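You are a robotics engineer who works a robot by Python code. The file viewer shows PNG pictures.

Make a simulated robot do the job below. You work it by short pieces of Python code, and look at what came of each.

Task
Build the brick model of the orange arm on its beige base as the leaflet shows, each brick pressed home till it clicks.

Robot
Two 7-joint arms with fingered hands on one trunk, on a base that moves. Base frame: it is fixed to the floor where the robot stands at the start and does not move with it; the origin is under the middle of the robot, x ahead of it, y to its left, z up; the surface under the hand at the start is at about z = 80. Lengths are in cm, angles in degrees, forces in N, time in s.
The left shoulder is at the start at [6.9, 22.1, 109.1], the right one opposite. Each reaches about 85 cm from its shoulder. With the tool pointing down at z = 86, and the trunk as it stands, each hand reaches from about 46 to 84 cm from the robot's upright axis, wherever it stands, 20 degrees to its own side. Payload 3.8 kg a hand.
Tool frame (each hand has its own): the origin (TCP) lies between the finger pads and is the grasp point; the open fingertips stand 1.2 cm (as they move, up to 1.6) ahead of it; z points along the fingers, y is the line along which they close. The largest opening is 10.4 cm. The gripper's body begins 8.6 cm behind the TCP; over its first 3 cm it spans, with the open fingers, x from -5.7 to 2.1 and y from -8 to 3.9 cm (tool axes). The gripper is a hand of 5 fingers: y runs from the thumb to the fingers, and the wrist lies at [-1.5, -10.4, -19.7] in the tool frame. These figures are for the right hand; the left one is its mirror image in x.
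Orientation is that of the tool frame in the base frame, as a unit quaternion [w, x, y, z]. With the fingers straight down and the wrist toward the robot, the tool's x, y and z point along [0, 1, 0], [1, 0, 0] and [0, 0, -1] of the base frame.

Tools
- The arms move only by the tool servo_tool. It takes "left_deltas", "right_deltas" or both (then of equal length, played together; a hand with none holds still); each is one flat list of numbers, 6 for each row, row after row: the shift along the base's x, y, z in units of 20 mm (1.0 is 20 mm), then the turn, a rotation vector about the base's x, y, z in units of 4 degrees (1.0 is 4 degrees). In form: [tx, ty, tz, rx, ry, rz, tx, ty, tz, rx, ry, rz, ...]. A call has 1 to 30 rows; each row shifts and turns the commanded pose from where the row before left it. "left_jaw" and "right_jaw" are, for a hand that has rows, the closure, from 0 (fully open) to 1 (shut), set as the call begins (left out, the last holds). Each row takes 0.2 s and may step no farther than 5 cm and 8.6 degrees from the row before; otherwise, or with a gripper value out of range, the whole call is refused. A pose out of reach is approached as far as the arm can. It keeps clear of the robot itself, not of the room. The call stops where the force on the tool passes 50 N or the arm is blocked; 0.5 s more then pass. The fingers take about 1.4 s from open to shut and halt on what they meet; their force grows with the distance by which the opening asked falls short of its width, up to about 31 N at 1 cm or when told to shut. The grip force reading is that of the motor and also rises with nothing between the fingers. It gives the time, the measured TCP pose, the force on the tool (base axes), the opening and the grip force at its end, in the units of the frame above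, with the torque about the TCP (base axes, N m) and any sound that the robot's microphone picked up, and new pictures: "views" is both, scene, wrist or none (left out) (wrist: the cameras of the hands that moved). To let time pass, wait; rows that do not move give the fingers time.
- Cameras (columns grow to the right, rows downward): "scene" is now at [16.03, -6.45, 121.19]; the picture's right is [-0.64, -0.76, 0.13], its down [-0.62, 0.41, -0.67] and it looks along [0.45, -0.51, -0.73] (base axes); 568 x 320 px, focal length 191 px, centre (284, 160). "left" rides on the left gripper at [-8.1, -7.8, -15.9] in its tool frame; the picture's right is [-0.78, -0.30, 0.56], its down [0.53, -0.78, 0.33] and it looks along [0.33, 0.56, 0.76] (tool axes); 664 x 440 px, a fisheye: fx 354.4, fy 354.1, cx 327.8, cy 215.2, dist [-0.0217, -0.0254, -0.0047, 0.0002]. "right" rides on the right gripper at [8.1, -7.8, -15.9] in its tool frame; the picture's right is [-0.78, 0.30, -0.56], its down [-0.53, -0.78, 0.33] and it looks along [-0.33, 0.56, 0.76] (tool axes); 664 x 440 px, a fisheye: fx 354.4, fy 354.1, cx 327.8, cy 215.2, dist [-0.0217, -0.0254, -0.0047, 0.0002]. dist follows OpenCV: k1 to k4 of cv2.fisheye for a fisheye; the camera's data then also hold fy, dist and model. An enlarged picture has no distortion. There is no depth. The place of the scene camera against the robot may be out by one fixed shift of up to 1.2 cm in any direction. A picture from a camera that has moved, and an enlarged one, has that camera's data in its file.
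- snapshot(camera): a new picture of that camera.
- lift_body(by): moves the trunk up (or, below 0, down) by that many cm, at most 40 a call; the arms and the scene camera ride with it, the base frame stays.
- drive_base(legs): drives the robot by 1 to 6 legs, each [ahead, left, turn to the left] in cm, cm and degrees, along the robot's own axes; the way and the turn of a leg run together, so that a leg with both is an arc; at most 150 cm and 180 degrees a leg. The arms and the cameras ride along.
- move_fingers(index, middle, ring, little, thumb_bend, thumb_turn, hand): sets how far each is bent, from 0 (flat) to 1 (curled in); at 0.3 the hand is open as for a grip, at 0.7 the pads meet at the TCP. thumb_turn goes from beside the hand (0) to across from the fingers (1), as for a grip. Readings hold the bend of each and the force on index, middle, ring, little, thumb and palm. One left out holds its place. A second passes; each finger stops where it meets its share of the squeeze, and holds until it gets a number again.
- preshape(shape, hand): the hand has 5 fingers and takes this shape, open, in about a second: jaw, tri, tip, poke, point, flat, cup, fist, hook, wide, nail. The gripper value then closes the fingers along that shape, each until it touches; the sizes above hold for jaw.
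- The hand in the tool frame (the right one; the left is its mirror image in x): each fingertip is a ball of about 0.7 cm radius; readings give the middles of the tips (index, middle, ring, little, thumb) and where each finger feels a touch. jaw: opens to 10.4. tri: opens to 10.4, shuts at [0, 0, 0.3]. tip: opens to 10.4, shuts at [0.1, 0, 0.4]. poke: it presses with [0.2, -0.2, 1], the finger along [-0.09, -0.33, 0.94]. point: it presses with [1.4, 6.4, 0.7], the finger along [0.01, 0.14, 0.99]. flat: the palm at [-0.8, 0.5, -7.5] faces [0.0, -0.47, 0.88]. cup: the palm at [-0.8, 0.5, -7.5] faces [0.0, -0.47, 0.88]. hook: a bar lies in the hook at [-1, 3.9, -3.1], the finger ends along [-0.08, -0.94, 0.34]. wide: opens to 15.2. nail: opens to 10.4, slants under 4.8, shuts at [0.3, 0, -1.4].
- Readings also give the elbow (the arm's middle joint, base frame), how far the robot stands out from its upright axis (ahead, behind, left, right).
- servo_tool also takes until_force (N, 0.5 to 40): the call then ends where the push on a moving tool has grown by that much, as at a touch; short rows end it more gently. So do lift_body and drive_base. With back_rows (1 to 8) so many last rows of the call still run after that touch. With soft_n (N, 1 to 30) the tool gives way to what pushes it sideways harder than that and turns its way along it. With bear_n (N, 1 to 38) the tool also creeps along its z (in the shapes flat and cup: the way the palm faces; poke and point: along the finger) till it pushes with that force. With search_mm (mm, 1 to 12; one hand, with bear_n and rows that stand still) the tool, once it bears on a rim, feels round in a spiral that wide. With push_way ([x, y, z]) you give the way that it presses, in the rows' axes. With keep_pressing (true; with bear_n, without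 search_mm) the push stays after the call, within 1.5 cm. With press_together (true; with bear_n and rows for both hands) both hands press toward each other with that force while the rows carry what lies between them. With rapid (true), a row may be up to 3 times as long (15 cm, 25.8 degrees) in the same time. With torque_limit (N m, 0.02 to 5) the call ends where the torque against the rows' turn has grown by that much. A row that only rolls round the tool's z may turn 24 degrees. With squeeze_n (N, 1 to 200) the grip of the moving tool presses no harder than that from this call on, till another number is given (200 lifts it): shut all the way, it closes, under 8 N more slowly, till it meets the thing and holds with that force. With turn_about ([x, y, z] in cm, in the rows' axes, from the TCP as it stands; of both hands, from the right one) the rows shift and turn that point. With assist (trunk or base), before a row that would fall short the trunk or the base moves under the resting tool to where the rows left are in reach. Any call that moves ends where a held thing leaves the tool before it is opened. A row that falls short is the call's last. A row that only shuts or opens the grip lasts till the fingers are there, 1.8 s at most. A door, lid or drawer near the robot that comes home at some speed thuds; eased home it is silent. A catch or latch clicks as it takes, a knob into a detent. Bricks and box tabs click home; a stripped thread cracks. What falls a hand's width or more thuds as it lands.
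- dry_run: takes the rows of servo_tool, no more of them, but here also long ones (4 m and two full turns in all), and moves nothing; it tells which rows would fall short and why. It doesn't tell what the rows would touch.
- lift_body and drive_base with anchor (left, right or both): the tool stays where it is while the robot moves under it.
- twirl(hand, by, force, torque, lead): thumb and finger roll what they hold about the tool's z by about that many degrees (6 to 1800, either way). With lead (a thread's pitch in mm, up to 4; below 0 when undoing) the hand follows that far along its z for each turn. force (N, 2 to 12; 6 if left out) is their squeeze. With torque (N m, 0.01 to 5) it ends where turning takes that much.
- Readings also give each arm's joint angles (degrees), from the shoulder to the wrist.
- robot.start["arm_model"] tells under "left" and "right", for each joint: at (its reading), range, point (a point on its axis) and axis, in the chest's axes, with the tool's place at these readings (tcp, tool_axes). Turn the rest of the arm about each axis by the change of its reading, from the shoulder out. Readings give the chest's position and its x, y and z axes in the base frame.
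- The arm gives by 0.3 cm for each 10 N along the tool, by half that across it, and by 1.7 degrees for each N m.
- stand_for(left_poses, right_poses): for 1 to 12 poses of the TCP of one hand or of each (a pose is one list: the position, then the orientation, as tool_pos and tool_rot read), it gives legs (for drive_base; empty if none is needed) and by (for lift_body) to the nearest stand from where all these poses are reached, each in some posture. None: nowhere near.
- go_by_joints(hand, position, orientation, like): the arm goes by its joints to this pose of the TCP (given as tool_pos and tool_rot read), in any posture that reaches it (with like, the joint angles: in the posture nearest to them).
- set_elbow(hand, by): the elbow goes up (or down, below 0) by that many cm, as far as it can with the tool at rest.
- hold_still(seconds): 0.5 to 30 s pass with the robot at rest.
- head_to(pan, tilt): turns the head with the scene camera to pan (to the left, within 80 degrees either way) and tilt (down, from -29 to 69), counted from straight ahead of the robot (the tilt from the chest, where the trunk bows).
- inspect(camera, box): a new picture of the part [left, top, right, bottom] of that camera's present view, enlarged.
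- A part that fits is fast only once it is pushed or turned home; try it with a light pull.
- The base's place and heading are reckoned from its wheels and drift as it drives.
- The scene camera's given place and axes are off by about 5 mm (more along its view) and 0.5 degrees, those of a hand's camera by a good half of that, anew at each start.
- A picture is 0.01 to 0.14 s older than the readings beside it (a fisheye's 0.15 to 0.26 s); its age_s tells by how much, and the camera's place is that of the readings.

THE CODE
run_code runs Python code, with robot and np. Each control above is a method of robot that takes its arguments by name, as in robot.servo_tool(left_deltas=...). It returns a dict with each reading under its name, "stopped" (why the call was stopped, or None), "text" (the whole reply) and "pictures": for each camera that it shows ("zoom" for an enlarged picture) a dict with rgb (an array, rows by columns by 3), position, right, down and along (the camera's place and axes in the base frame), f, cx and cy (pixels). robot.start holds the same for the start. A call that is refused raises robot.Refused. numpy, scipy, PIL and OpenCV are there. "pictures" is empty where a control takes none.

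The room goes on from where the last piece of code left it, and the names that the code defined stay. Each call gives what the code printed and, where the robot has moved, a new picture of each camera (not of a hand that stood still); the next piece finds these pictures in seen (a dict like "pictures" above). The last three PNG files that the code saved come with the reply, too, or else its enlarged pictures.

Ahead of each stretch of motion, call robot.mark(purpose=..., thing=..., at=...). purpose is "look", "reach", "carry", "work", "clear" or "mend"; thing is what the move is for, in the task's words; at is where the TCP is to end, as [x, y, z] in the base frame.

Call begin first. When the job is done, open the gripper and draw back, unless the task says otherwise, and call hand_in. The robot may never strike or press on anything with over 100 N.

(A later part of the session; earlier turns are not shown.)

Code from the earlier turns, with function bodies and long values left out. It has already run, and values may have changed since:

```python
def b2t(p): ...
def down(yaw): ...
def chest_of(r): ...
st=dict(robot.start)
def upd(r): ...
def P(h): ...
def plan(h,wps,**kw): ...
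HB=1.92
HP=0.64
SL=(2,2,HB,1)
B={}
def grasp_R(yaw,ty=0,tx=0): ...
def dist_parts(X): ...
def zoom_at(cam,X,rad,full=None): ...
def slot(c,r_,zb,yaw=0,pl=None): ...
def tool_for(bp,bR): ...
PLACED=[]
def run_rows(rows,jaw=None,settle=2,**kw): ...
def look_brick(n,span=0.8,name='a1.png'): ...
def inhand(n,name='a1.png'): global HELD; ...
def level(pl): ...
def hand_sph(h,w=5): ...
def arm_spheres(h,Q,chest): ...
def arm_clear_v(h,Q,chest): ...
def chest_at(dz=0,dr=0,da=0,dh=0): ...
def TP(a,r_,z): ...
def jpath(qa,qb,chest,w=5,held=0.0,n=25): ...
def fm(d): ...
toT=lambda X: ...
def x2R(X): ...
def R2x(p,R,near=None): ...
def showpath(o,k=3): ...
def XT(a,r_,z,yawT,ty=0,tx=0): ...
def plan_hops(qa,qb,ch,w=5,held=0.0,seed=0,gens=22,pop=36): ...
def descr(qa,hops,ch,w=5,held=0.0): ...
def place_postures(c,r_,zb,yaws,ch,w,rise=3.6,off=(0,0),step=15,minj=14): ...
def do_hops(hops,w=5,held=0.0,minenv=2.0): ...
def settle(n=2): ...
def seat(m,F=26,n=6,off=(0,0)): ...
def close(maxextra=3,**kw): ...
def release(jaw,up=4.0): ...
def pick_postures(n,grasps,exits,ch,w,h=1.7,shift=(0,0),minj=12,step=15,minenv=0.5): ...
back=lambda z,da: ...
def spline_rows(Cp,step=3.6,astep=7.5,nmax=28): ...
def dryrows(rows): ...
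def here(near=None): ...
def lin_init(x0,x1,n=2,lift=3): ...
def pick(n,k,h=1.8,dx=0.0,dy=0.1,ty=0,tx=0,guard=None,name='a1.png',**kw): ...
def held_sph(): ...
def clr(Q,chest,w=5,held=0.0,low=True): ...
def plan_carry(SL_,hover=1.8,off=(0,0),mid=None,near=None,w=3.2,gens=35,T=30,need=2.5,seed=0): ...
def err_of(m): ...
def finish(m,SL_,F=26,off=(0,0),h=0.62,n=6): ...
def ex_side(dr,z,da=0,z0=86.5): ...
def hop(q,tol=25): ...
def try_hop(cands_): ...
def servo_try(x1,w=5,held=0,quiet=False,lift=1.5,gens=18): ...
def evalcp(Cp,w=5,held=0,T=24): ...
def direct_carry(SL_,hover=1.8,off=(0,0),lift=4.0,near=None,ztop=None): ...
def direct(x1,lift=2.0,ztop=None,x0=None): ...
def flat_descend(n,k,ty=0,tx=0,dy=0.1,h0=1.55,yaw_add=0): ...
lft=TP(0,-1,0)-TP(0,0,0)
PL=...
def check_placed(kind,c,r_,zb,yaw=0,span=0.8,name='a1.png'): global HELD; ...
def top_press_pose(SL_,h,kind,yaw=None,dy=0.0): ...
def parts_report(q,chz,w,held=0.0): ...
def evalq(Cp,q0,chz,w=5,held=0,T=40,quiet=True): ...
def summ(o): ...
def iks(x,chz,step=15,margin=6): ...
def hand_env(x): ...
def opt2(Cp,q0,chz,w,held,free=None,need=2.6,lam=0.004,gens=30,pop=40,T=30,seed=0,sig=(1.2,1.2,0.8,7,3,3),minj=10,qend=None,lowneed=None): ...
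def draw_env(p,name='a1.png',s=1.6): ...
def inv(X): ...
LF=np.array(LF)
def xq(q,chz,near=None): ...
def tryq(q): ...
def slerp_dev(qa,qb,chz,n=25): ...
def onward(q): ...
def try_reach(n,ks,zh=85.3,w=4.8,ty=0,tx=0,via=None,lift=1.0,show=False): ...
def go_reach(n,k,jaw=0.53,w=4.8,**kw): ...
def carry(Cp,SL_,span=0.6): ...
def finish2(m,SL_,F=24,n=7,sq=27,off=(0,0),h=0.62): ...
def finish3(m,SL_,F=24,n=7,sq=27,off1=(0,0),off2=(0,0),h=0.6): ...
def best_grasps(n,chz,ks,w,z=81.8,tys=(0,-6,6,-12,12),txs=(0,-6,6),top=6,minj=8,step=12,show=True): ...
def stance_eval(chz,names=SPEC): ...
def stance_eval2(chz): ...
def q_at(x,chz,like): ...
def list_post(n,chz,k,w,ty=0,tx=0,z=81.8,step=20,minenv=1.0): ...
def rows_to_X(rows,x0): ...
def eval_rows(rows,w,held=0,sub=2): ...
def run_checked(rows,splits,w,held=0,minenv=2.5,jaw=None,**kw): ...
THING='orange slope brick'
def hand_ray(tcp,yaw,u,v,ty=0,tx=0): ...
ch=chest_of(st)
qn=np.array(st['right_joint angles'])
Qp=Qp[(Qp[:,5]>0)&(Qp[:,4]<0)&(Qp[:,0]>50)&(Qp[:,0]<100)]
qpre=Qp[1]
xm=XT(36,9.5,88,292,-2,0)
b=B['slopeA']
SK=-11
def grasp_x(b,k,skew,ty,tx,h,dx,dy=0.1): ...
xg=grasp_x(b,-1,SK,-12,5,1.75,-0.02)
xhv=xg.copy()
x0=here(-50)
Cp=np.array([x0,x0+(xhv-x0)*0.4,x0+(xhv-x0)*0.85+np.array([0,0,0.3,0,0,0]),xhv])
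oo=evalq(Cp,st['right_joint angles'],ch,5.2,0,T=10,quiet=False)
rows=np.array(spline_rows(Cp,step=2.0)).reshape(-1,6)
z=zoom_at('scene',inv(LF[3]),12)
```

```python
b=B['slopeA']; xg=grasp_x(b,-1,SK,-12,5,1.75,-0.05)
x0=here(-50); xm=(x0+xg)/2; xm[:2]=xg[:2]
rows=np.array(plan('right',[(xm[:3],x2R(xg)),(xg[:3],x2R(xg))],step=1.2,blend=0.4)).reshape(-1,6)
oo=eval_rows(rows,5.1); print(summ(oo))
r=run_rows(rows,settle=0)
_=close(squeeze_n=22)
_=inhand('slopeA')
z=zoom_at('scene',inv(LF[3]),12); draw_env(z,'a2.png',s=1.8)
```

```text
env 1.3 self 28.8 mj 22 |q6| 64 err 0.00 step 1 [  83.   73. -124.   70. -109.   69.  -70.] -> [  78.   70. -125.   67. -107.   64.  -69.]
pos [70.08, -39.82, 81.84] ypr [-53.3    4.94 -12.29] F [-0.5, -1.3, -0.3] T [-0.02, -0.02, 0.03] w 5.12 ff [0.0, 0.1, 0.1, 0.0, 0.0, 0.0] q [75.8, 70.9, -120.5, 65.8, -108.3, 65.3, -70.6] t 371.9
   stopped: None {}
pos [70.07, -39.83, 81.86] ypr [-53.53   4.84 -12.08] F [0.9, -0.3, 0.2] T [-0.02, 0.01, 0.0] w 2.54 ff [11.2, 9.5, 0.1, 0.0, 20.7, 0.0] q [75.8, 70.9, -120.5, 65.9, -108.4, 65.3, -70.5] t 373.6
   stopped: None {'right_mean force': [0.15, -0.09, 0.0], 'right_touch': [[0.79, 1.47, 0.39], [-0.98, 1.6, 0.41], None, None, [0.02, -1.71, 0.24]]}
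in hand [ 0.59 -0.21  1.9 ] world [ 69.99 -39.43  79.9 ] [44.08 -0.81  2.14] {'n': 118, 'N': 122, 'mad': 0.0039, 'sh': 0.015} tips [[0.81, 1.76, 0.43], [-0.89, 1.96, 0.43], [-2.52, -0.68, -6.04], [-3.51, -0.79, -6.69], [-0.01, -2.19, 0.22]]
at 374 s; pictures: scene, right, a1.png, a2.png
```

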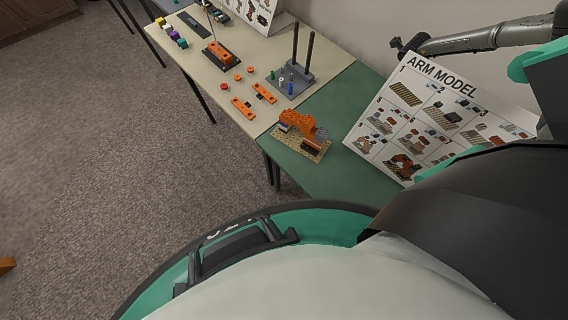

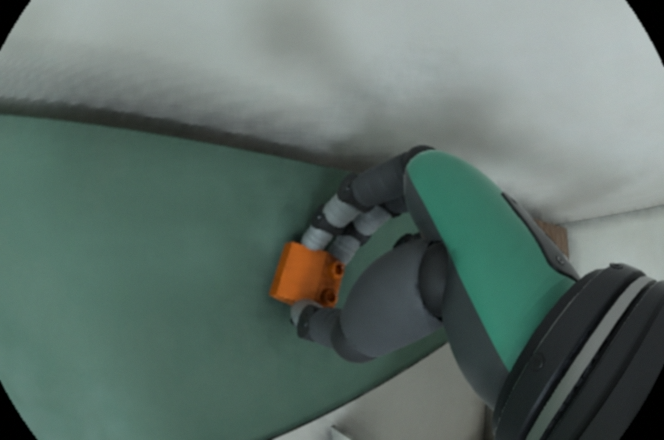

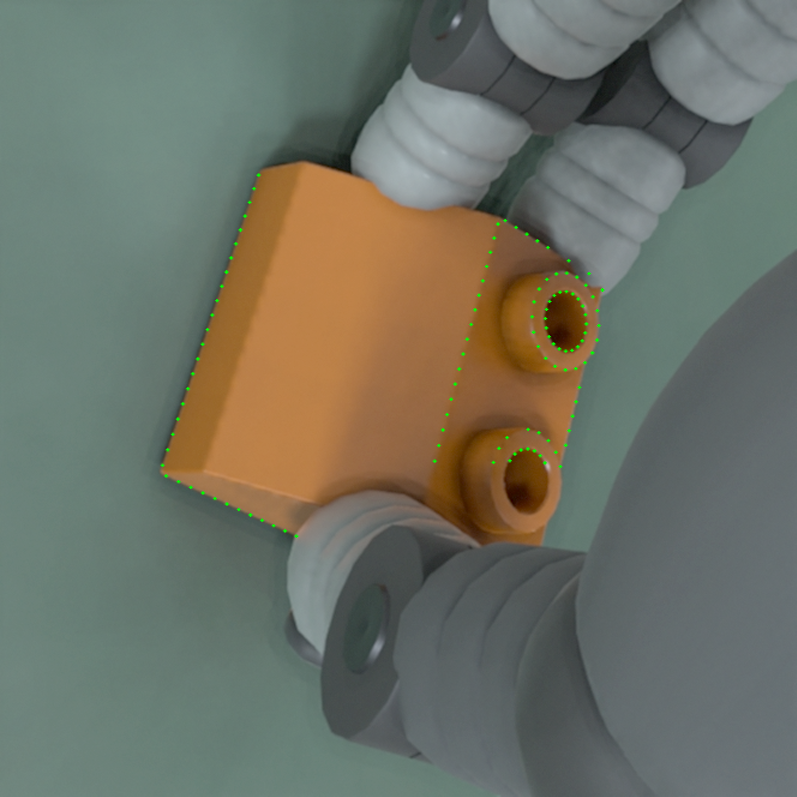

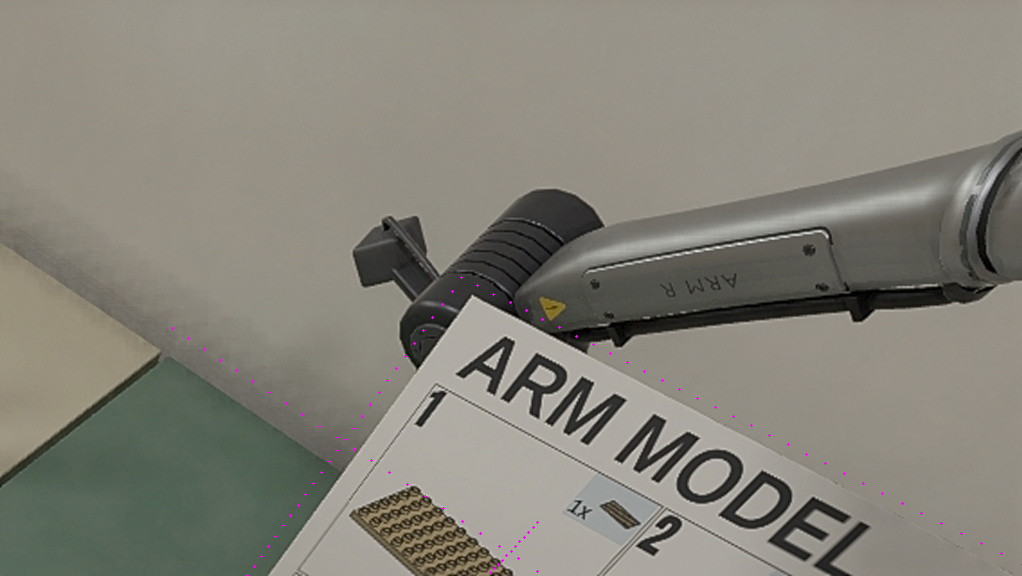

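```python
SLOT=(2.5,2.5,5*HB+HP,180)
bp,bR=slot(*SLOT,pl=level(PL)); tp,tR=tool_for(bp+np.array([0,0,1.6]),bR); xh=R2x(tp,tR,-20); print(xh,toT(xh[:3]))
x0=here(-50); aH,rH,zH=toT(xh[:3]); yH=xh[3]+20
Cp=np.array([x0,XT(50.8,25.5,85.5,-33,-12,5),XT(50,18,90,-33,-12,5),XT(42,8,94,-25,-10,4),XT(26,5,97,-8,-10,4),XT(aH+1,rH,zH+2.3,yH,xh[4],xh[5]),xh])
free=np.ones((7,6)); free[0]=0; free[1]=0.15; free[-2]=0.2; free[-1]=0
oo=evalq(Cp,st['right_joint angles'],ch,3.2,2.0,T=40,quiet=False); showpath(oo,2)
```

```text
[ 41.25  -6.98  94.43 -15.23 -12.59   2.68] [12.33  5.82 94.43]
env 1.3 self 22.9 mj 15 |q6| 65 err 0.05 step 2 [  75.   71. -121.   66. -108.   65.  -70.] -> [  93.   39. -116.  111. -112.  100.  -43.]
    [50.8 26.6 81.9] [-32. -12.   5.] [  75.   71. -121.   66. -108.   65.  -70.] env 1.3 low -2.6
    [50.7 25.6 83.9] [-33. -12.   5.] [  79.   72. -120.   68. -109.   69.  -70.] env 2.3 low -0.5
    [50.5 24.1 85.7] [-33. -12.   5.] [  81.   72. -119.   69. -110.   72.  -71.] env 2.9 low 1.2
    [50.2 22.2 87.2] [-33. -12.   5.] [  83.   71. -118.   69. -110.   75.  -71.] env 3.5 low 2.7
    [49.6 20.1 88.5] [-32. -12.   5.] [  84.   69. -117.   69. -110.   77.  -71.] env 4.3 low 4.1
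    [48.7 17.9 89.7] [-32. -12.   5.] [  86.   67. -117.   70. -110.   80.  -70.] env 5.2 low 5.2
    [47.6 15.8 90.7] [-31. -11.   5.] [  87.   65. -116.   70. -110.   82.  -70.] env 6.4 low 6.2
    [46.2 13.8 91.6] [-29. -11.   5.] [  88.   64. -116.   72. -110.   83.  -69.] env 7.3 low 7.2
    [44.5 11.9 92.5] [-27. -11.   4.] [  89.   62. -115.   74. -111.   85.  -67.] env 7.8 low 8.0
    [42.4 10.2 93.3] [-25. -11.   4.] [  90.   61. -115.   77. -111.   87.  -66.] env 7.5 low 8.8
    [40.   8.8 94. ] [-23. -10.   4.] [  91.   60. -115.   81. -112.   89.  -64.] env 7.6 low 9.5
    [37.3  7.7 94.7] [-20. -10.   4.] [  93.   60. -115.   85. -113.   90.  -62.] env 7.8 low 10.2
    [34.4  6.9 95.3] [-17. -10.   4.] [  93.   59. -115.   90. -113.   92.  -60.] env 8.0 low 10.8
    [31.1  6.3 95.8] [-14. -10.   4.] [  94.   57. -115.   95. -113.   94.  -58.] env 8.6 low 11.3
    [27.7  5.9 96.2] [-10. -10.   4.] [  95.   56. -115.  100. -113.   95.  -55.] env 9.7 low 11.3
    [24.1  5.6 96.5] [ -6. -11.   4.] [  95.   53. -115.  104. -113.   97.  -53.] env 10.7 low 8.3
    [20.6  5.6 96.6] [ -3. -11.   3.] [  96.   50. -115.  108. -113.   98.  -50.] env 12.6 low 5.5
    [17.3  5.6 96.5] [  1. -12.   3.] [  95.   46. -116.  110. -112.   99.  -48.] env 14.9 low 3.4
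    [14.6  5.7 96. ] [  3. -12.   3.] [  95.   43. -116.  111. -112.  100.  -45.] env 16.9 low 2.7
    [12.8  5.8 95.1] [  5. -13.   3.] [  93.   40. -116.  111. -112.  100.  -44.] env 17.6 low 1.8
    [12.3  5.8 94.4] [  5. -13.   3.] [  93.   39. -116.  111. -112.  100.  -43.] env 17.4 low 1.1
at 374 s; pictures: none, as the robot has not moved
```

```python
m=carry(Cp,SLOT)
```

```text
18 rows: every row is in reach
pos [41.16, -6.96, 94.29] ypr [-15.73   2.57 -12.32] F [-0.6, -0.5, -0.1] T [-0.01, -0.02, -0.02] w 2.49 ff [10.9, 10.0, 0.0, 0.1, 20.9, 0.0] q [91.1, 40.2, -113.7, 111.2, -113.7, 101.3, -43.8] t 377.8
   stopped: None {'right_mean force': [-0.05, 0.35, -0.27], 'right_touch': [[0.79, 1.4, 0.39], [-0.99, 1.6, 0.39], None, None, [0.05, -1.66, 0.26]]}
held {'n': 113, 'N': 116, 'mad': 0.0048, 'sh': 0.019} in hand [ 0.39 -0.29  1.8 ] shift [-0.19 -0.09 -0.1 ] [-0.42  0.08  0.48] | plate [ 39.88 -11.44  79.9 ] [-98.27   0.    -0.14] {'n': 1511, 'N': 1551, 'mad': 0.0065, 'sh': 0.017} 0.41
ERROR plate axes [0.13 0.22 1.68] ypr [-0.24  0.19 -0.26]
at 378 s; pictures: scene, right, a1.png
```

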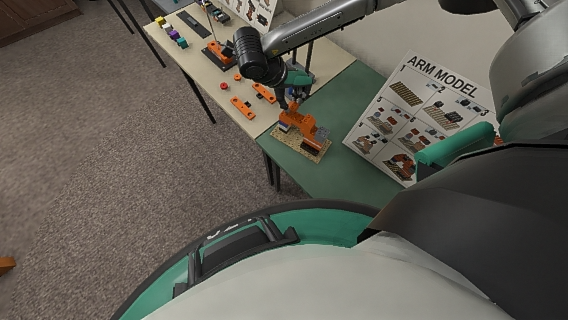

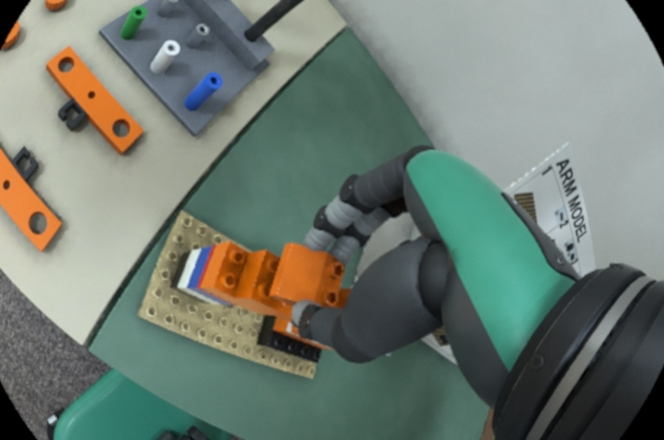

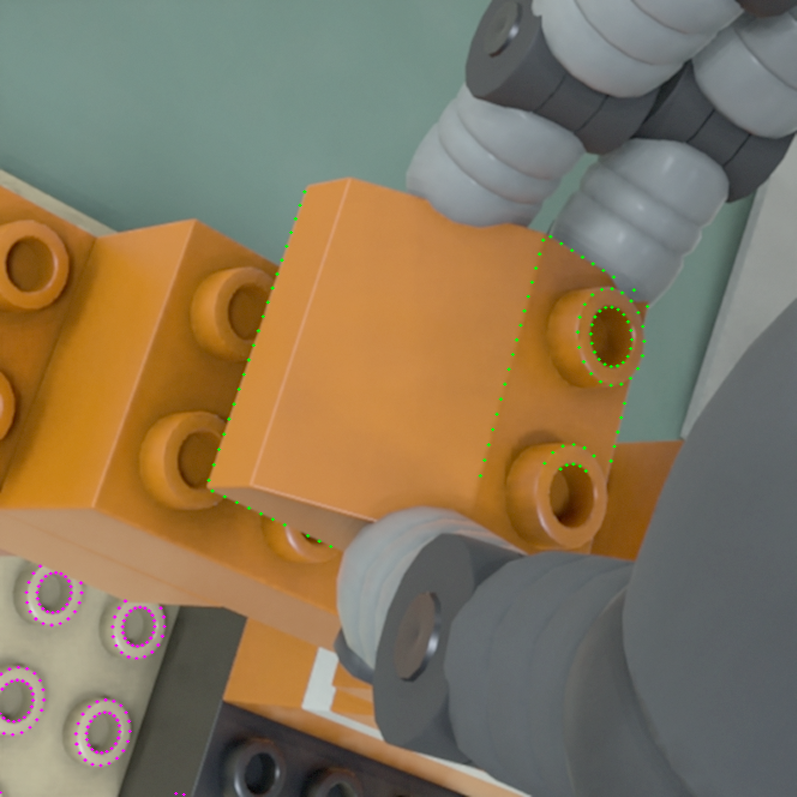

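```python
m,clicked=finish3(m,SLOT); print(clicked)
```

```text
pos [40.85, -6.78, 93.18] ypr [-15.24   2.4  -12.78] F [-0.6, 0.0, -0.3] T [-0.03, 0.02, 0.03] w 2.49 ff [11.0, 9.9, 0.0, 0.0, 21.0, 0.2] q [89.9, 38.8, -114.3, 109.9, -114.5, 100.6, -43.6] t 378.7
   stopped: None {'right_mean force': [-0.11, 0.45, 0.1], 'right_touch': [[0.79, 1.41, 0.39], [-0.99, 1.62, 0.48], None, None, [0.01, -1.72, 0.19]]}
held {'n': 122, 'N': 129, 'mad': 0.0049, 'sh': 0.02} in hand [ 0.46 -0.05  1.71] shift [ 0.07  0.24 -0.1 ] [ 0.04  0.4  -0.39] | plate [ 40.08 -11.43  80.01] [-98.03  -0.31   0.17] {'n': 1494, 'N': 1518, 'mad': 0.0067, 'sh': 0.018} 0.35
ERROR plate axes [0.06 0.03 0.55] ypr [ 0.08 -0.36 -0.06]
pos [41.06, -6.67, 93.2] ypr [-15.26   2.69 -12.41] F [0.0, 0.4, -1.0] T [-0.04, 0.05, 0.01] w 2.49 ff [10.9, 10.0, 0.1, 0.0, 21.0, 0.0] q [89.8, 39.2, -114.3, 109.9, -114.8, 100.1, -43.7] t 379.3
   stopped: None {'right_touch': [[0.76, 1.47, 0.37], [-0.96, 1.52, 0.42], None, None, [0.02, -1.73, 0.2]]}
pos [41.1, -6.72, 92.46] ypr [-15.67   2.04 -12.  ] F [0.3, -4.4, 24.3] T [-0.04, 0.02, -0.11] w 2.4 ff [15.1, 14.0, 0.0, 0.1, 28.4, 0.0] q [88.9, 38.5, -114.6, 108.8, -115.6, 99.7, -43.0] t 380.9
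   stopped: None {'right_mean force': [-0.14, -2.67, 15.28], 'right_touch': [[0.85, 1.31, 0.44], [-0.96, 1.47, 0.35], None, None, [-0.27, -1.78, 0.2]], 'heard': 'click'}
held {'n': 105, 'N': 109, 'mad': 0.006, 'sh': 0.021} in hand [ 0.46 -0.42  1.58] shift [-0.   -0.37 -0.12] [ 0.42 -0.82  1.41] | plate [ 39.97 -11.33  79.91] [-98.33  -0.19  -0.06] {'n': 1506, 'N': 1524, 'mad': 0.0067, 'sh': 0.019} 0.36
ERROR plate axes [-0.07 -0.03  0.06] ypr [ 0.34  1.06 -0.8 ]
True
at 381 s; pictures: scene, right, a1.png
```

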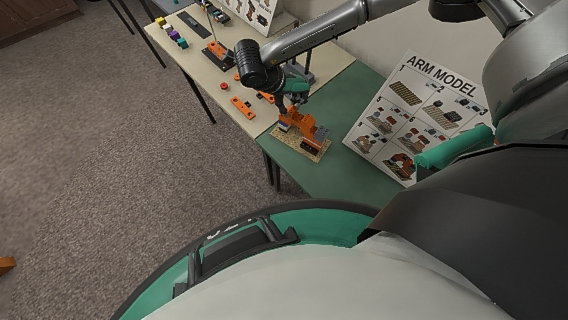

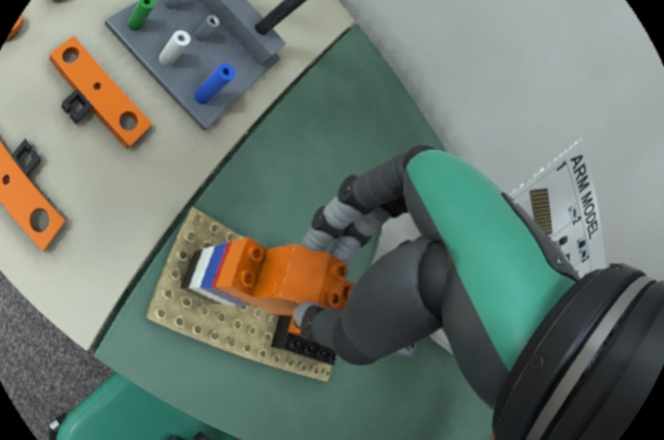

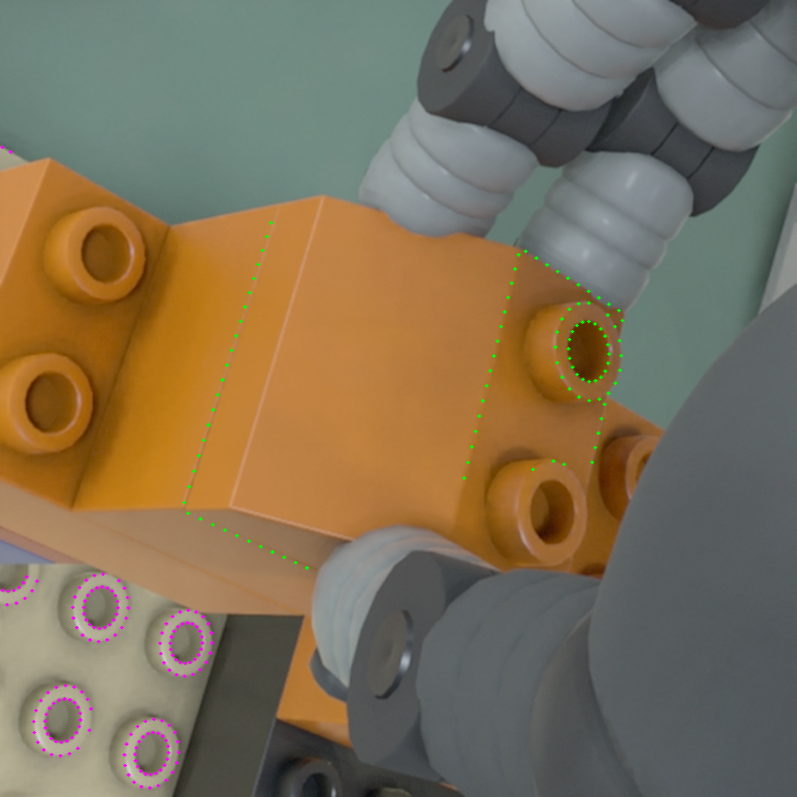

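```python
PLACED.append((SL,2.5,2.5,5*HB+HP,180))
_=release(0.5,up=3.2)
ch=chest_of(st); b=B['opl']
def nail_x(b,k,ty,skew=0,hn=0.0):
    yw=b['yaw']+90*k+skew; R=grasp_R(yw,ty,0)
    # ball middles (0.15,-0.12,-1.48) over the plate's middle, 0.85 above the table
    p=np.array([b['pos'][0],b['pos'][1],80.85+hn])-R@np.array([0.15,-0.12,-1.48])
    return np.r_[p,yw,ty,0]
for dz in (0,-4,-8):
  chz=chest_at(dz)
  for ty,sk in ((-14,0),(-18,0),(-22,0),(-14,8),(-18,8)):
    x=nail_x(b,1,ty,sk); Q=iks(x,chz,step=15,margin=5)
    hs=hand_sph('right',4.4); X=x[:3]+hs[:,:3]@x2R(x).T; d=np.array(dist_parts(X))-hs[:,3]
    s=''
    if len(Q):
        ac=arm_clear_v('right',Q,chz); ok=(ac>1.5)&(Q[:,5]>0)
        s=' '.join('%s:%.1f'%(np.round(q).astype(int),a) for q,a in zip(Q[ok],ac[ok]) if q[0]<60)
    print(dz,ty,sk,'hand leaf %.1f wall %.1f (%d)'%(d[0].min(),d[1].min(),d[1].argmin()),s[:420])
```

```text
pos [40.79, -6.7, 95.52] ypr [-15.31   2.57 -12.06] F [0.1, 0.2, 0.3] T [-0.02, 0.04, 0.01] w 5.19 ff [0.1, 0.0, 0.0, 0.0, 0.0, 0.0] q [92.0, 40.2, -112.7, 112.1, -112.8, 102.7, -43.9] t 382.4
   stopped: None {}
0 -14 0 hand leaf 4.7 wall 0.4 (12) 
0 -18 0 hand leaf 4.3 wall 0.6 (12) [-44  55  23  23 -25  55  50]:1.5
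0 -22 0 hand leaf 4.0 wall 0.8 (12) [-47  47  42  34 -44  51  52]:2.2 [-42  44  53  34 -60  54  55]:2.0 [-37  42  64  34 -76  58  57]:1.5 [-56  64  -8  34  27  49  32]:1.5 [-56  59   7  34   9  47  37]:2.0 [-55  55  19  34  -9  47  43]:2.2 [-51  51  31  34 -27  49  48]:2.3
0 -14 8 hand leaf 6.4 wall 0.5 (12) 
0 -18 8 hand leaf 6.0 wall 0.8 (12) 
-4 -14 0 hand leaf 4.7 wall 0.4 (12) [-51  50  48  33 -50  60  63]:2.2 [-46  48  58  33 -65  64  66]:1.9 [-60  58  27  33 -16  56  55]:2.2 [-56  54  37  33 -33  58  60]:2.3
-4 -18 0 hand leaf 4.3 wall 0.6 (12) [-54  46  52  41 -52  55  63]:2.7 [-48  43  61  41 -68  60  66]:2.3 [-41  41  71  41 -82  64  67]:1.7 [-60  50  42  41 -35  52  58]:2.9
-4 -22 0 hand leaf 4.0 wall 0.8 (12) [-55  43  54  47 -53  51  62]:2.9 [-48  39  63  47 -69  56  65]:2.5 [-41  37  72  47 -84  61  67]:1.9
-4 -14 8 hand leaf 6.4 wall 0.5 (12) 
-4 -18 8 hand leaf 6.0 wall 0.8 (12) [-49  52  44  28 -45  64  51]:2.1 [-45  50  55  28 -61  67  54]:1.8 [-59  63   9  28   4  60  41]:1.7 [-57  59  21  28 -13  61  45]:2.0 [-53  55  33  28 -29  62  48]:2.1
-8 -14 0 hand leaf 4.7 wall 0.4 (12) [-58  47  58  44 -53  61  69]:2.8 [-51  44  67  44 -69  66  72]:2.4 [-43  42  75  44 -83  71  74]:1.6
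-8 -18 0 hand leaf 4.3 wall 0.6 (12) [-59  43  60  50 -55  57  69]:3.1 [-51  40  68  50 -71  62  72]:2.6 [-43  38  77  50 -85  68  73]:1.9
-8 -22 0 hand leaf 4.0 wall 0.8 (12) [-59  40  61  55 -56  53  67]:3.2 [-51  37  69  55 -72  59  71]:2.7 [-43  34  78  55 -86  65  72]:1.9
-8 -14 8 hand leaf 6.4 wall 0.5 (12) [-55  53  53  33 -48  69  59]:2.1 [-49  50  62  33 -63  72  61]:1.8 [-61  56  43  33 -32  66  55]:2.2
-8 -18 8 hand leaf 6.0 wall 0.8 (12) [-58  48  56  41 -50  64  58]:2.9 [-51  45  65  41 -65  68  61]:2.4 [-43  43  74  41 -80  73  63]:1.8
at 382 s; pictures: scene, right
```

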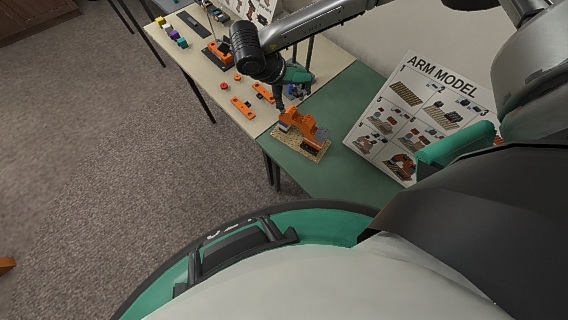

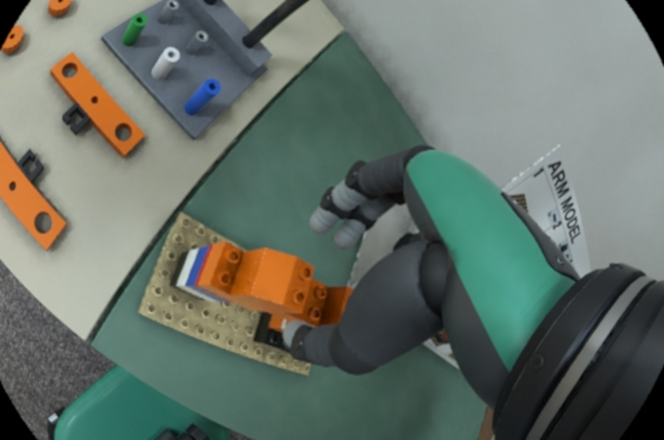

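```python
chz=chest_at(-4)
xgP=nail_x(b,1,-18,0); aP,rP,_=toT(xgP[:3]); yP=xgP[3]+20
xhP=xgP.copy(); xhP[:3]+=np.array([0,0,3.6])+(TP(-1,0,0)-TP(0,0,0))*1.2
xpre=XT(44,67.5,86,yP,-16,0)
Qp=iks(xpre,chz,step=8,margin=6); Qp=Qp[(Qp[:,5]>0)&(Qp[:,0]<0)&(Qp[:,2]>0)]
good=[]
for q in Qp:
    o2=evalq(np.array([xpre,(xpre+xhP)/2,xhP,xhP,xgP]),q,chz,4.4,0,T=16); ac=arm_clear_v('right',o2['Q'],chz).min()
    e=clr(q[None],chz,10,0)
    print(summ(o2),'arm %.1f pre %.1f self %.1f'%(ac,e[0][0],e[2][0]),toT(arm_spheres('right',q[None],chz)[0][0,17]).round(0))
```

```text
env 0.6 self 16.5 mj 9 |q6| 64 err 0.07 step 6 [-57.  22.  82.  67. -79.  72.  74.] -> [-41.  41.  71.  41. -83.  64.  67.] arm 1.7 pre 5.4 self 16.5 [  7.  65. 111.]
env 0.6 self 15.9 mj 14 |q6| 67 err 0.07 step 6 [-52.  21.  86.  67. -86.  77.  75.] -> [-37.  40.  75.  41. -90.  67.  68.] arm 1.3 pre 5.4 self 15.9 [  7.  64. 109.]
env 0.6 self 15.4 mj 19 |q6| 70 err 0.07 step 6 [-47.  21.  91.  67. -93.  81.  75.] -> [-33.  39.  80.  41. -97.  70.  67.] arm 0.9 pre 5.4 self 15.4 [  8.  63. 107.]
env 0.4 self 15.0 mj 24 |q6| 72 err 0.07 step 6 [ -42.   21.   96.   67. -100.   85.   75.] -> [ -30.   39.   85.   41. -104.   72.   67.] arm 0.4 pre 5.4 self 15.0 [  8.  62. 106.]
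env -0.2 self 14.8 mj 26 |q6| 74 err 0.08 step 6 [ -37.   22.  100.   67. -107.   89.   74.] -> [ -26.   39.   90.   41. -111.   74.   66.] arm -0.2 pre 5.4 self 14.8 [  9.  60. 105.]
env -0.7 self 14.8 mj 22 |q6| 77 err 0.08 step 6 [ -32.   23.  105.   67. -113.   93.   72.] -> [ -23.   39.   95.   41. -118.   77.   65.] arm -0.7 pre 5.4 self 14.8 [ 10.  59. 104.]
env -1.3 self 15.0 mj 18 |q6| 79 err 0.08 step 6 [ -27.   24.  110.   67. -120.   97.   70.] -> [ -19.   39.  100.   41. -125.   79.   64.] arm -1.3 pre 5.4 self 15.0 [ 11.  57. 103.]
env -1.9 self 15.5 mj 15 |q6| 81 err 0.08 step 6 [ -23.   26.  114.   67. -128.  100.   68.] -> [ -15.   40.  104.   41. -132.   81.   62.] arm -1.9 pre 5.4 self 15.5 [ 12.  56. 102.]
env -2.4 self 16.2 mj 12 |q6| 83 err 0.08 step 6 [ -18.   28.  118.   67. -135.  103.   65.] -> [ -12.   41.  109.   41. -139.   83.   60.] arm -2.4 pre 5.4 self 16.2 [ 14.  54. 102.]
env -2.9 self 17.1 mj 9 |q6| 84 err 0.08 step 6 [ -13.   31.  123.   67. -143.  106.   62.] -> [  -9.   42.  113.   41. -145.   84.   59.] arm -2.9 pre 5.4 self 17.1 [ 15.  53. 102.]
env -3.1 self 18.1 mj 7 |q6| 85 err 0.08 step 6 [  -9.   33.  127.   67. -150.  108.   58.] -> [  -6.   43.  118.   41. -151.   85.   57.] arm -3.1 pre 5.4 self 18.1 [ 17.  52. 102.]
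at 382 s; pictures: none, as the robot has not moved
```

```python
for dz,dr,dh in ((0,0,0),(-4,0,0),(-8,0,0),(0,5,0),(-4,5,0),(0,0,-10),(-4,0,-10),(3,8,0)):
    chz=chest_at(dz,dr,0,dh)
    Q=iks(xgP,chz,step=15,margin=3)
    if len(Q)==0: print(dz,dr,dh,'none'); continue
    Q=Q[(Q[:,5]>0)&(Q[:,0]<80)]; Q=Q[np.argsort(Q[:,2])]
    ac=arm_clear_v('right',Q,chz)
    print(dz,dr,dh,'q4 %.0f'%Q[0,3],' '.join('(%d,%d):%.1f'%(q[0],q[2],a) for q,a in zip(Q,ac)))
```

```text
0 0 0 q4 23 (-8,-128):-2.1 (-16,-105):-1.5 (-25,-82):-0.9 (-34,-59):-0.2 (-40,-38):0.3 (-44,-20):0.8 (-46,-4):1.2 (-46,9):1.4 (-44,23):1.5 (-41,35):1.5 (-38,47):1.3 (-34,59):1.0 (-30,70):0.5 (-25,82):0.0 (-21,93):-0.5 (-16,105):-1.1 (-12,116):-1.6 (-8,128):-2.1
-4 0 0 q4 41 (8,-139):-3.0 (-23,-93):-2.0 (-58,-45):-0.9 (-60,42):2.9 (-53,51):2.7 (-47,61):2.3 (-40,70):1.7 (-33,79):0.9 (-26,89):-0.1 (-19,98):-1.2 (-12,108):-2.3 (-5,117):-3.2
-8 0 0 q4 50 (-59,60):3.1 (-51,68):2.6 (-42,76):1.9 (-34,85):0.8 (-26,93):-0.5 (-17,101):-1.8 (-9,110):-2.7 (-1,118):-3.0
0 5 0 q4 44 (6,-118):-0.3 (-32,-66):0.9 (-55,-29):1.8 (-62,-8):2.7 (-60,16):3.9 (-56,27):4.2 (-51,37):4.2 (-45,46):4.0 (-39,56):3.5 (-32,65):2.9 (-25,75):2.0 (-18,84):0.9 (-11,94):-0.2 (-4,103):-1.4 (2,113):-2.4
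-4 5 0 q4 55 (-59,48):4.8 (-51,56):4.4 (-43,64):3.9 (-35,72):3.0 (-26,80):1.9 (-18,89):0.4 (-9,97):-1.1 (-1,106):-2.5 (7,114):-2.7 (30,137):-3.0
0 0 -10 q4 32 (24,-132):-0.2 (7,-102):0.7 (-11,-68):1.4 (-26,-40):2.1 (-33,-19):2.6 (-35,-2):2.9 (-34,11):3.1 (-32,23):3.0 (-28,34):2.8 (-24,45):2.3 (-18,55):1.7 (-13,65):1.0 (-7,76):0.2 (-1,86):-0.6 (4,96):-1.4 (10,106):-2.0 (26,137):-2.8
-4 0 -10 q4 47 (-5,-83):1.1 (-58,24):3.9 (-52,32):4.0 (-45,40):3.9 (-38,48):3.5 (-31,56):2.9 (-23,64):2.0 (-15,73):0.9 (-7,81):-0.4 (0,90):-1.7 (8,98):-2.9 (39,132):-3.2 (46,140):-3.1
3 8 0 q4 41 (13,-123):0.6 (-10,-86):1.6 (-33,-50):2.5 (-45,-24):3.3 (-49,-7):4.0 (-49,6):4.4 (-47,18):4.6 (-43,29):4.6 (-38,40):4.4 (-33,50):4.0 (-27,60):3.4 (-21,70):2.5 (-14,80):1.6 (-7,90):0.5 (-1,101):-0.5 (5,111):-1.4
at 382 s; pictures: none, as the robot has not moved
```

```python
THING='orange 2x2 plate'
robot.mark(purpose='reach',thing=THING,at=[float(v) for v in xgP[:3]])
mb=check_placed(SL,2.5,2.5,5*HB+HP,180); PLb=(PL[0].copy(),PL[1].copy())
r=robot.drive_base(legs=[[-5.0,-1.2,0]],anchor='right'); upd(r)
print(r['stopped'],st['robot x, y, heading'],b2t(np.array(st['robot x, y, heading'][:2]+[0])),P('right'),st['right_joint angles'],st['chest position'])
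_=settle(1)
ma=check_placed(SL,2.5,2.5,5*HB+HP,180)
```

```text
held {'n': 181, 'N': 188, 'mad': 0.0061, 'sh': 0.022} in hand [1.01 0.02 4.42] shift [-0.1  -0.05 -0.2 ] [ 0.27 -0.55  0.67] | plate [ 39.96 -11.44  80.02] [-98.07  -0.16  -0.09] {'n': 1459, 'N': 1470, 'mad': 0.0067, 'sh': 0.018} 0.39
ERROR plate axes [-0.06 -0.03  0.1 ] ypr [ 0.01  0.52 -0.63]
None [-2.06, -28.64, 50.4] [-20.82  40.77] [40.79 -6.76 95.52] [91.3, 34.0, -111.1, 99.9, -112.0, 100.9, -50.1] [-3.18, -30.1, 128.77]
held {'n': 182, 'N': 188, 'mad': 0.0066, 'sh': 0.018} in hand [1.24 0.08 4.57] shift [-0.09 -0.03  0.07] [ 0.57 -1.25 -0.08] | plate [ 39.92 -11.54  79.97] [-98.    -0.06   0.06] {'n': 1480, 'N': 1495, 'mad': 0.0067, 'sh': 0.018} 0.39
ERROR plate axes [-0.03  0.02  0.  ] ypr [ 0.5   1.16 -0.07]
at 385 s; pictures: scene, left, a1.png
```

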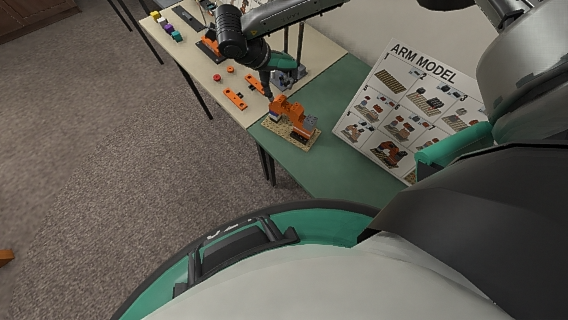

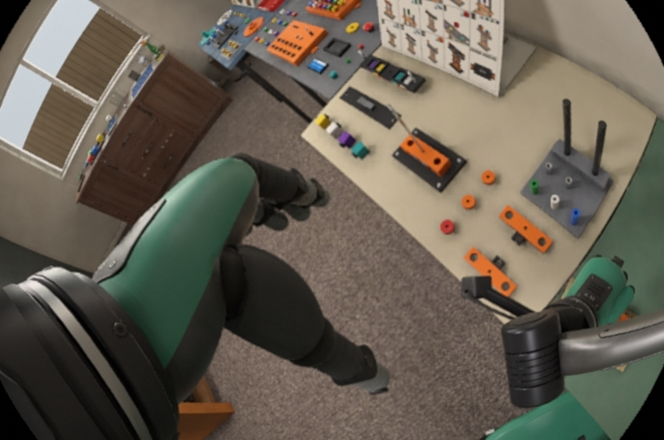

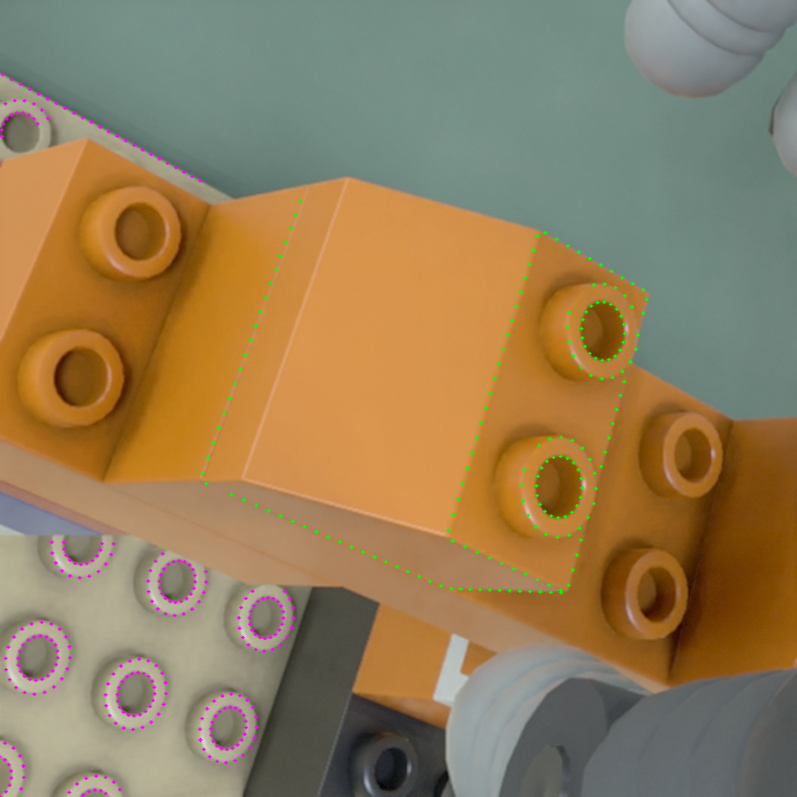

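```python
ch=chest_of(st); qn=np.array(st['right_joint angles'])
xpre=XT(44,67.5,86.5,yP,-16,0)
Qp=iks(xpre,ch,step=10,margin=6); Qp=Qp[(Qp[:,5]>0)&(Qp[:,0]<20)]
good=[]
for q in Qp:
    o2=evalq(np.array([xpre,(xpre+xhP)/2,xhP,xhP,xgP]),q,ch,4.4,0,T=16); ac=arm_clear_v('right',o2['Q'],ch).min()
    e=clr(q[None],ch,10,0)
    if ac>1.0:
        print(summ(o2),'arm %.1f pre %.1f self %.1f'%(ac,e[0][0],e[2][0])); good.append((q,ac))
```

```text
env 0.6 self 16.3 mj 8 |q6| 55 err 0.08 step 6 [-58.  21.  71.  75. -77.  61.  80.] -> [-36.  41.  58.  44. -80.  55.  71.] arm 3.5 pre 5.2 self 16.3
env 0.6 self 15.0 mj 15 |q6| 59 err 0.07 step 6 [-51.  20.  76.  75. -86.  67.  81.] -> [-31.  39.  64.  44. -89.  59.  71.] arm 3.1 pre 5.2 self 15.0
env 0.6 self 13.9 mj 22 |q6| 62 err 0.07 step 6 [-44.  18.  82.  75. -94.  72.  81.] -> [-27.  38.  70.  44. -98.  62.  71.] arm 2.5 pre 5.2 self 13.9
env 0.6 self 13.0 mj 28 |q6| 65 err 0.07 step 6 [ -38.   18.   87.   75. -102.   78.   80.] -> [ -22.   37.   76.   44. -106.   65.   70.] arm 1.9 pre 5.2 self 13.0
env 0.6 self 12.5 mj 31 |q6| 68 err 0.08 step 6 [ -31.   18.   93.   75. -110.   84.   78.] -> [ -18.   36.   82.   44. -114.   68.   69.] arm 1.3 pre 5.2 self 12.5
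env 0.6 self 28.5 mj 8 |q6| 50 err 0.16 step 8 [-58.  98. -71.  75.  98.  75.   8.] -> [-41.  80. -51.  44.  63.  50.  26.] arm 1.4 pre 5.2 self 29.5
at 385 s; pictures: none, as the robot has not moved
```

```python
qpre=good[0][0]
out=[]
for sd_ in range(3):
    h=plan_hops(qn,qpre,ch,w=5.2,seed=sd_); out.append(h); print(round(h[0],2)); descr(qn,h[1],ch,w=5.2)
```

```text
9.91
   -> [-32.  56. 113.  88. -74. 109. 135.] [ 43.5  48.8 132. ] [ 85.  -8. -31.] env 4.6 envmid 4.6 low 1.2 self 23.5 dev 13.3 sink 0.0 dq 223.9 L 91.5 tilt 49.1
   -> [-58.  21.  71.  75. -77.  61.  80.] [44.  67.5 86.5] [ 75. -16.   0.] env 3.3 envmid 3.3 low 2.7 self 16.3 dev 8.9 sink 0.0 dq 55.3 L 53.4 tilt 31.7
10.54
   -> [-32.  56. 112. 100. -80. 104. 134.] [ 42.7  46.2 134.3] [ 83. -21. -27.] env 7.3 envmid 7.3 low 1.2 self 23.5 dev 13.3 sink 0.0 dq 223.5 L 91.9 tilt 52.9
   -> [-58.  21.  71.  75. -77.  61.  80.] [44.  67.5 86.5] [ 75. -16.   0.] env 3.0 envmid 3.0 low 2.7 self 16.3 dev 9.7 sink 0.0 dq 53.7 L 57.0 tilt 33.9
16.67
   -> [ -36.   53.  112.  119. -107.  109.  -70.] [ 43.3  43.9 136.3] [-76.  50.  54.] env 6.4 envmid 6.4 low 1.1 self 22.8 dev 14.2 sink 0.0 dq 223.1 L 91.5 tilt 68.0
   -> [-58.  21.  71.  75. -77.  61.  80.] [44.  67.5 86.5] [ 75. -16.   0.] env 1.9 envmid 1.9 low 2.7 self 16.3 dev 11.4 sink 0.0 dq 149.6 L 61.3 tilt 82.3
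at 385 s; pictures: none, as the robot has not moved
```

```python
res=[]
for xm in (XT(13,34,95,170),XT(13,40,93,150),XT(12,48,92,135),XT(13,34,95,150)):
    Qm=iks(xm,ch,step=12,margin=5); e=clr(Qm,ch,5.2,0)
    for i,q in enumerate(Qm):
        if q[5]>30 and q[4]<-40 and q[6]>0 and q[2]>0 and q[0]<20 and e[0][i]>4 and e[2][i]>5:
            ym=xm[3]+20; am,rm,zm=toT(xm[:3])
            Cp=np.array([xm,XT(13,(rm+70)/2,zm-1,ym-15),XT(19,70,90,(ym+yP)/2-10,-3),XT(34,73,88.5,yP+5,-10),xpre])
            oo=evalq(Cp,q,ch,5.2,0,T=30); j=jpath(qn,q,ch,w=5.2)
            print(np.round([am,rm,zm,ym]),summ(oo),'\n        hop',fm(j))
            res.append((xm,q,oo,j))
```

```text
[ 13.  34.  95. 170.] env 2.4 self 7.0 mj 6 |q6| 74 err 0.47 step 14 [-57.  52.  39. 134. -84.  83.  93.] -> [-42.  18.  83.  75. -96.  74.  81.] 
        hop env 8.2 envmid 8.2 low -0.7 self 13.9 dev 18.0 sink 3.2 dq 150.6 L 48.8 tilt 48.1
[ 13.  34.  95. 170.] env 2.4 self 6.5 mj 5 |q6| 75 err 0.64 step 10 [-47.  43.  35. 134. -89.  93.  93.] -> [-41.  18.  84.  75. -98.  75.  81.] 
        hop env 8.8 envmid 8.8 low -0.6 self 14.2 dev 18.7 sink 2.3 dq 146.3 L 50.3 tilt 46.9
[ 13.  34.  95. 170.] env 2.4 self 6.1 mj 3 |q6| 76 err 0.51 step 8 [-39.  33.  33. 134. -95. 104.  93.] -> [-40.  18.  85.  75. -99.  76.  80.] 
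        hop env 9.5 envmid 9.5 low -0.3 self 14.8 dev 19.5 sink 1.4 dq 144.6 L 52.5 tilt 46.2
[ 13.  40.  93. 150.] env 2.5 self 5.3 mj 6 |q6| 73 err 0.41 step 10 [-60.  21.  45. 139. -95.  90.  91.] -> [-44.  18.  82.  75. -95.  73.  81.] 
        hop env 10.3 envmid 10.3 low -0.7 self 12.2 dev 25.6 sink 1.1 dq 156.5 L 68.7 tilt 58.9
[ 13.  40.  93. 150.] env 2.5 self 4.3 mj 9 |q6| 75 err 0.30 step 7 [ -51.   13.   46.  139. -101.  101.   90.] -> [-41.  18.  84.  75. -98.  75.  81.] 
        hop env 10.4 envmid 10.5 low -0.4 self 9.4 dev 26.1 sink 0.5 dq 156.8 L 71.5 tilt 58.8
Traceback (most recent call last):
  File "code236", line 3, in <module>
    Qm=iks(xm,ch,step=12,margin=5); e=clr(Qm,ch,5.2,0)
                                      ~~~^^^^^^^^^^^^^
  File "code84", line 9, in clr
    env=np.minimum((dist_env(Xf).reshape(n,-1)-s[:,3]).min(1),arm_clear_v('right',Q,chest))
                    ~~~~~~~~~~~~~~~~~~~~^^^^^^
ValueError: cannot reshape array of size 0 into shape (0,newaxis)
at 385 s; pictures: none, as the robot has not moved
```

```python
xm=XT(13,38,95,160)
qm=q_at(xm,ch,[-55,35,42,135,-90,88,92]); print(qm)
out=[]
for sd_ in range(2):
    h=plan_hops(qn,qm,ch,w=5.2,seed=sd_); out.append(h); print(round(h[0],2)); descr(qn,h[1],ch,w=5.2)
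ym=160
Cp=np.array([xm,XT(12,54,93,ym-18),XT(17,72,90,112,-3),XT(34,75,88.5,yP+8,-10),xpre])
free=np.ones((5,6)); free[0]=0; free[-1]=0
oo=opt2(Cp,qm,ch,5.2,0,free=free,need=4.5,gens=30,T=36,sig=(2,2,1.5,10,3,3),lam=0.01,lowneed=1.8,minj=8,qend=qpre); print(summ(oo)); showpath(oo,3)
```

```text
[-57.97  32.07  44.73 138.69 -90.02  91.51  92.18]
4.4
   -> [ 73.  76. -69. 115. -93. 109. -10.] [ 24.   16.4 106.6] [-62.  -2.  23.] env 7.5 envmid 7.7 low 1.9 self 24.7 dev 0.6 sink 0.0 dq 42.1 L 19.5 tilt 22.7
   -> [-58.  32.  45. 139. -90.  92.  92.] [13. 38. 95.] [160.   0.   0.] env 7.4 envmid 7.4 low 6.0 self 14.3 dev 14.2 sink 0.1 dq 130.7 L 40.8 tilt 35.6
4.42
   -> [ 72.  77. -66. 111. -87. 109.  -2.] [ 24.8  16.5 107.7] [-74.  -6.  24.] env 7.7 envmid 8.0 low 1.9 self 24.7 dev 0.5 sink 0.0 dq 48.6 L 20.6 tilt 25.0
   -> [-58.  32.  45. 139. -90.  92.  92.] [13. 38. 95.] [160.   0.   0.] env 7.5 envmid 7.5 low 5.9 self 14.4 dev 14.0 sink 0.1 dq 129.7 L 40.9 tilt 33.6
env 4.5 self 6.4 mj 6 |q6| 73 err 0.18 step 7 [-58.  32.  45. 139. -90.  92.  92.] -> [-44.  18.  82.  75. -94.  73.  81.]
    [13. 38. 95.] [160.   0.   0.] [-58.  32.  45. 139. -90.  92.  92.] env 11.0 low 11.4
    [13.2 43.8 93.9] [153.   0.  -1.] [-59.  13.  51. 139. -94. 100.  83.] env 11.1 low 10.3
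    [13.8 49.3 93. ] [145.  -0.  -1.] [-60.   1.  59. 135. -94. 104.  74.] env 11.3 low 9.4
    [14.9 54.5 92.1] [137.  -1.  -2.] [-60.  -6.  67. 128. -92. 105.  67.] env 10.5 low 8.5
    [16.5 59.3 91.3] [128.  -2.  -2.] [-60.  -7.  72. 120. -90. 105.  63.] env 9.4 low 7.7
    [18.5 63.6 90.6] [120.  -3.  -2.] [-59.  -6.  77. 110. -87. 103.  61.] env 7.9 low 7.0
    [21.1 67.3 90. ] [111.  -4.  -2.] [-58.  -4.  80. 100. -86. 101.  61.] env 6.2 low 6.4
    [24.2 70.2 89.5] [103.  -6.  -2.] [-57.   0.  83.  91. -85.  99.  62.] env 5.1 low 5.9
    [27.8 72.2 89. ] [96. -7. -2.] [-55.   5.  85.  83. -85.  96.  64.] env 4.5 low 5.4
    [31.8 73.  88.5] [89. -9. -2.] [-53.   9.  86.  78. -85.  91.  67.] env 4.5 low 4.9
    [36.1 72.4 87.9] [ 83. -11.  -1.] [-51.  13.  86.  75. -87.  85.  71.] env 5.1 low 4.2
    [40.8 70.1 87.1] [ 78. -14.  -1.] [-47.  16.  84.  74. -91.  78.  76.] env 4.6 low 3.3
    [44.  67.5 86.5] [ 75. -16.   0.] [-44.  18.  82.  75. -94.  73.  81.] env 5.2 low 2.7
at 385 s; pictures: none, as the robot has not moved
```

```python
CpP=oo['Cp'].copy()
ok=do_hops(out[0][1],w=5.2,minenv=4.0)
if ok:
    r=upd(robot.preshape(shape='nail',hand='right'))
    CpP[0]=here(140)
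    rows=np.array(spline_rows(CpP)).reshape(-1,6); dryrows(rows)
    ok=run_checked(rows,[],6.0,jaw=0.58,minenv=3.5,squeeze_n=5)
    print(st['right_fingertips'])
    _=look_brick('opl',span=1.0); print(toT(B['opl']['pos']))
```

```text
pos [48.52, -20.99, 106.59] ypr [-82.59  22.57  -2.15] F [-0.2, -0.3, -0.6] T [-0.03, 0.0, -0.01] w 5.19 ff [0.0, 0.0, 0.1, 0.0, 0.0, 0.1] q [74.2, 77.0, -70.0, 115.7, -92.8, 108.9, -10.3] t 386.6
   stopped: None {}
   off from planned posture 1.5
pos [30.89, -37.37, 94.88] ypr [140.31   0.     0.  ] F [-0.4, -0.8, 0.2] T [0.02, 0.03, -0.03] w 5.19 ff [0.0, 0.0, 0.1, 0.0, 0.0, 0.0] q [-55.5, 29.7, 44.0, 139.4, -91.6, 94.3, 92.5] t 390.8
   stopped: None {}
   off from planned posture 2.8
19 rows: every row is in reach
   rest: env 4.2 self 6.1 mj 7 |q6| 73 err 0.13 step 5 [-55.  30.  44. 138. -92.  94.  92.] -> [-43.  18.  83.  75. -95.  73.  81.]
pos [49.39, -75.85, 86.48] ypr [ 54.75  -0.1  -15.89] F [-0.2, -0.1, 0.0] T [0.0, -0.03, 0.01] w 4.3 ff [0.0, 0.0, 0.1, 0.0, 0.1, 0.1] q [-44.1, 17.8, 82.0, 76.1, -94.5, 72.7, 81.8] t 396.1
   stopped: None {'right_mean force': [0.54, -0.08, 0.06]}
[[0.11, 2.86, -1.42], [-0.96, -0.44, -4.77], [-2.52, -0.68, -5.54], [-3.61, -0.93, -6.18], [0.13, -3.02, -1.44]]
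opl [ 60.71 -72.87  79.67] moved [ 0.25 -0.1  -0.24] yaw -35.25 was -35.09 {'n': 42, 'N': 42, 'mad': 0.0033, 'sh': 0.013, 's': 0.37}
[53.48 60.84 79.67]
at 396 s; pictures: scene, right, a1.png
```

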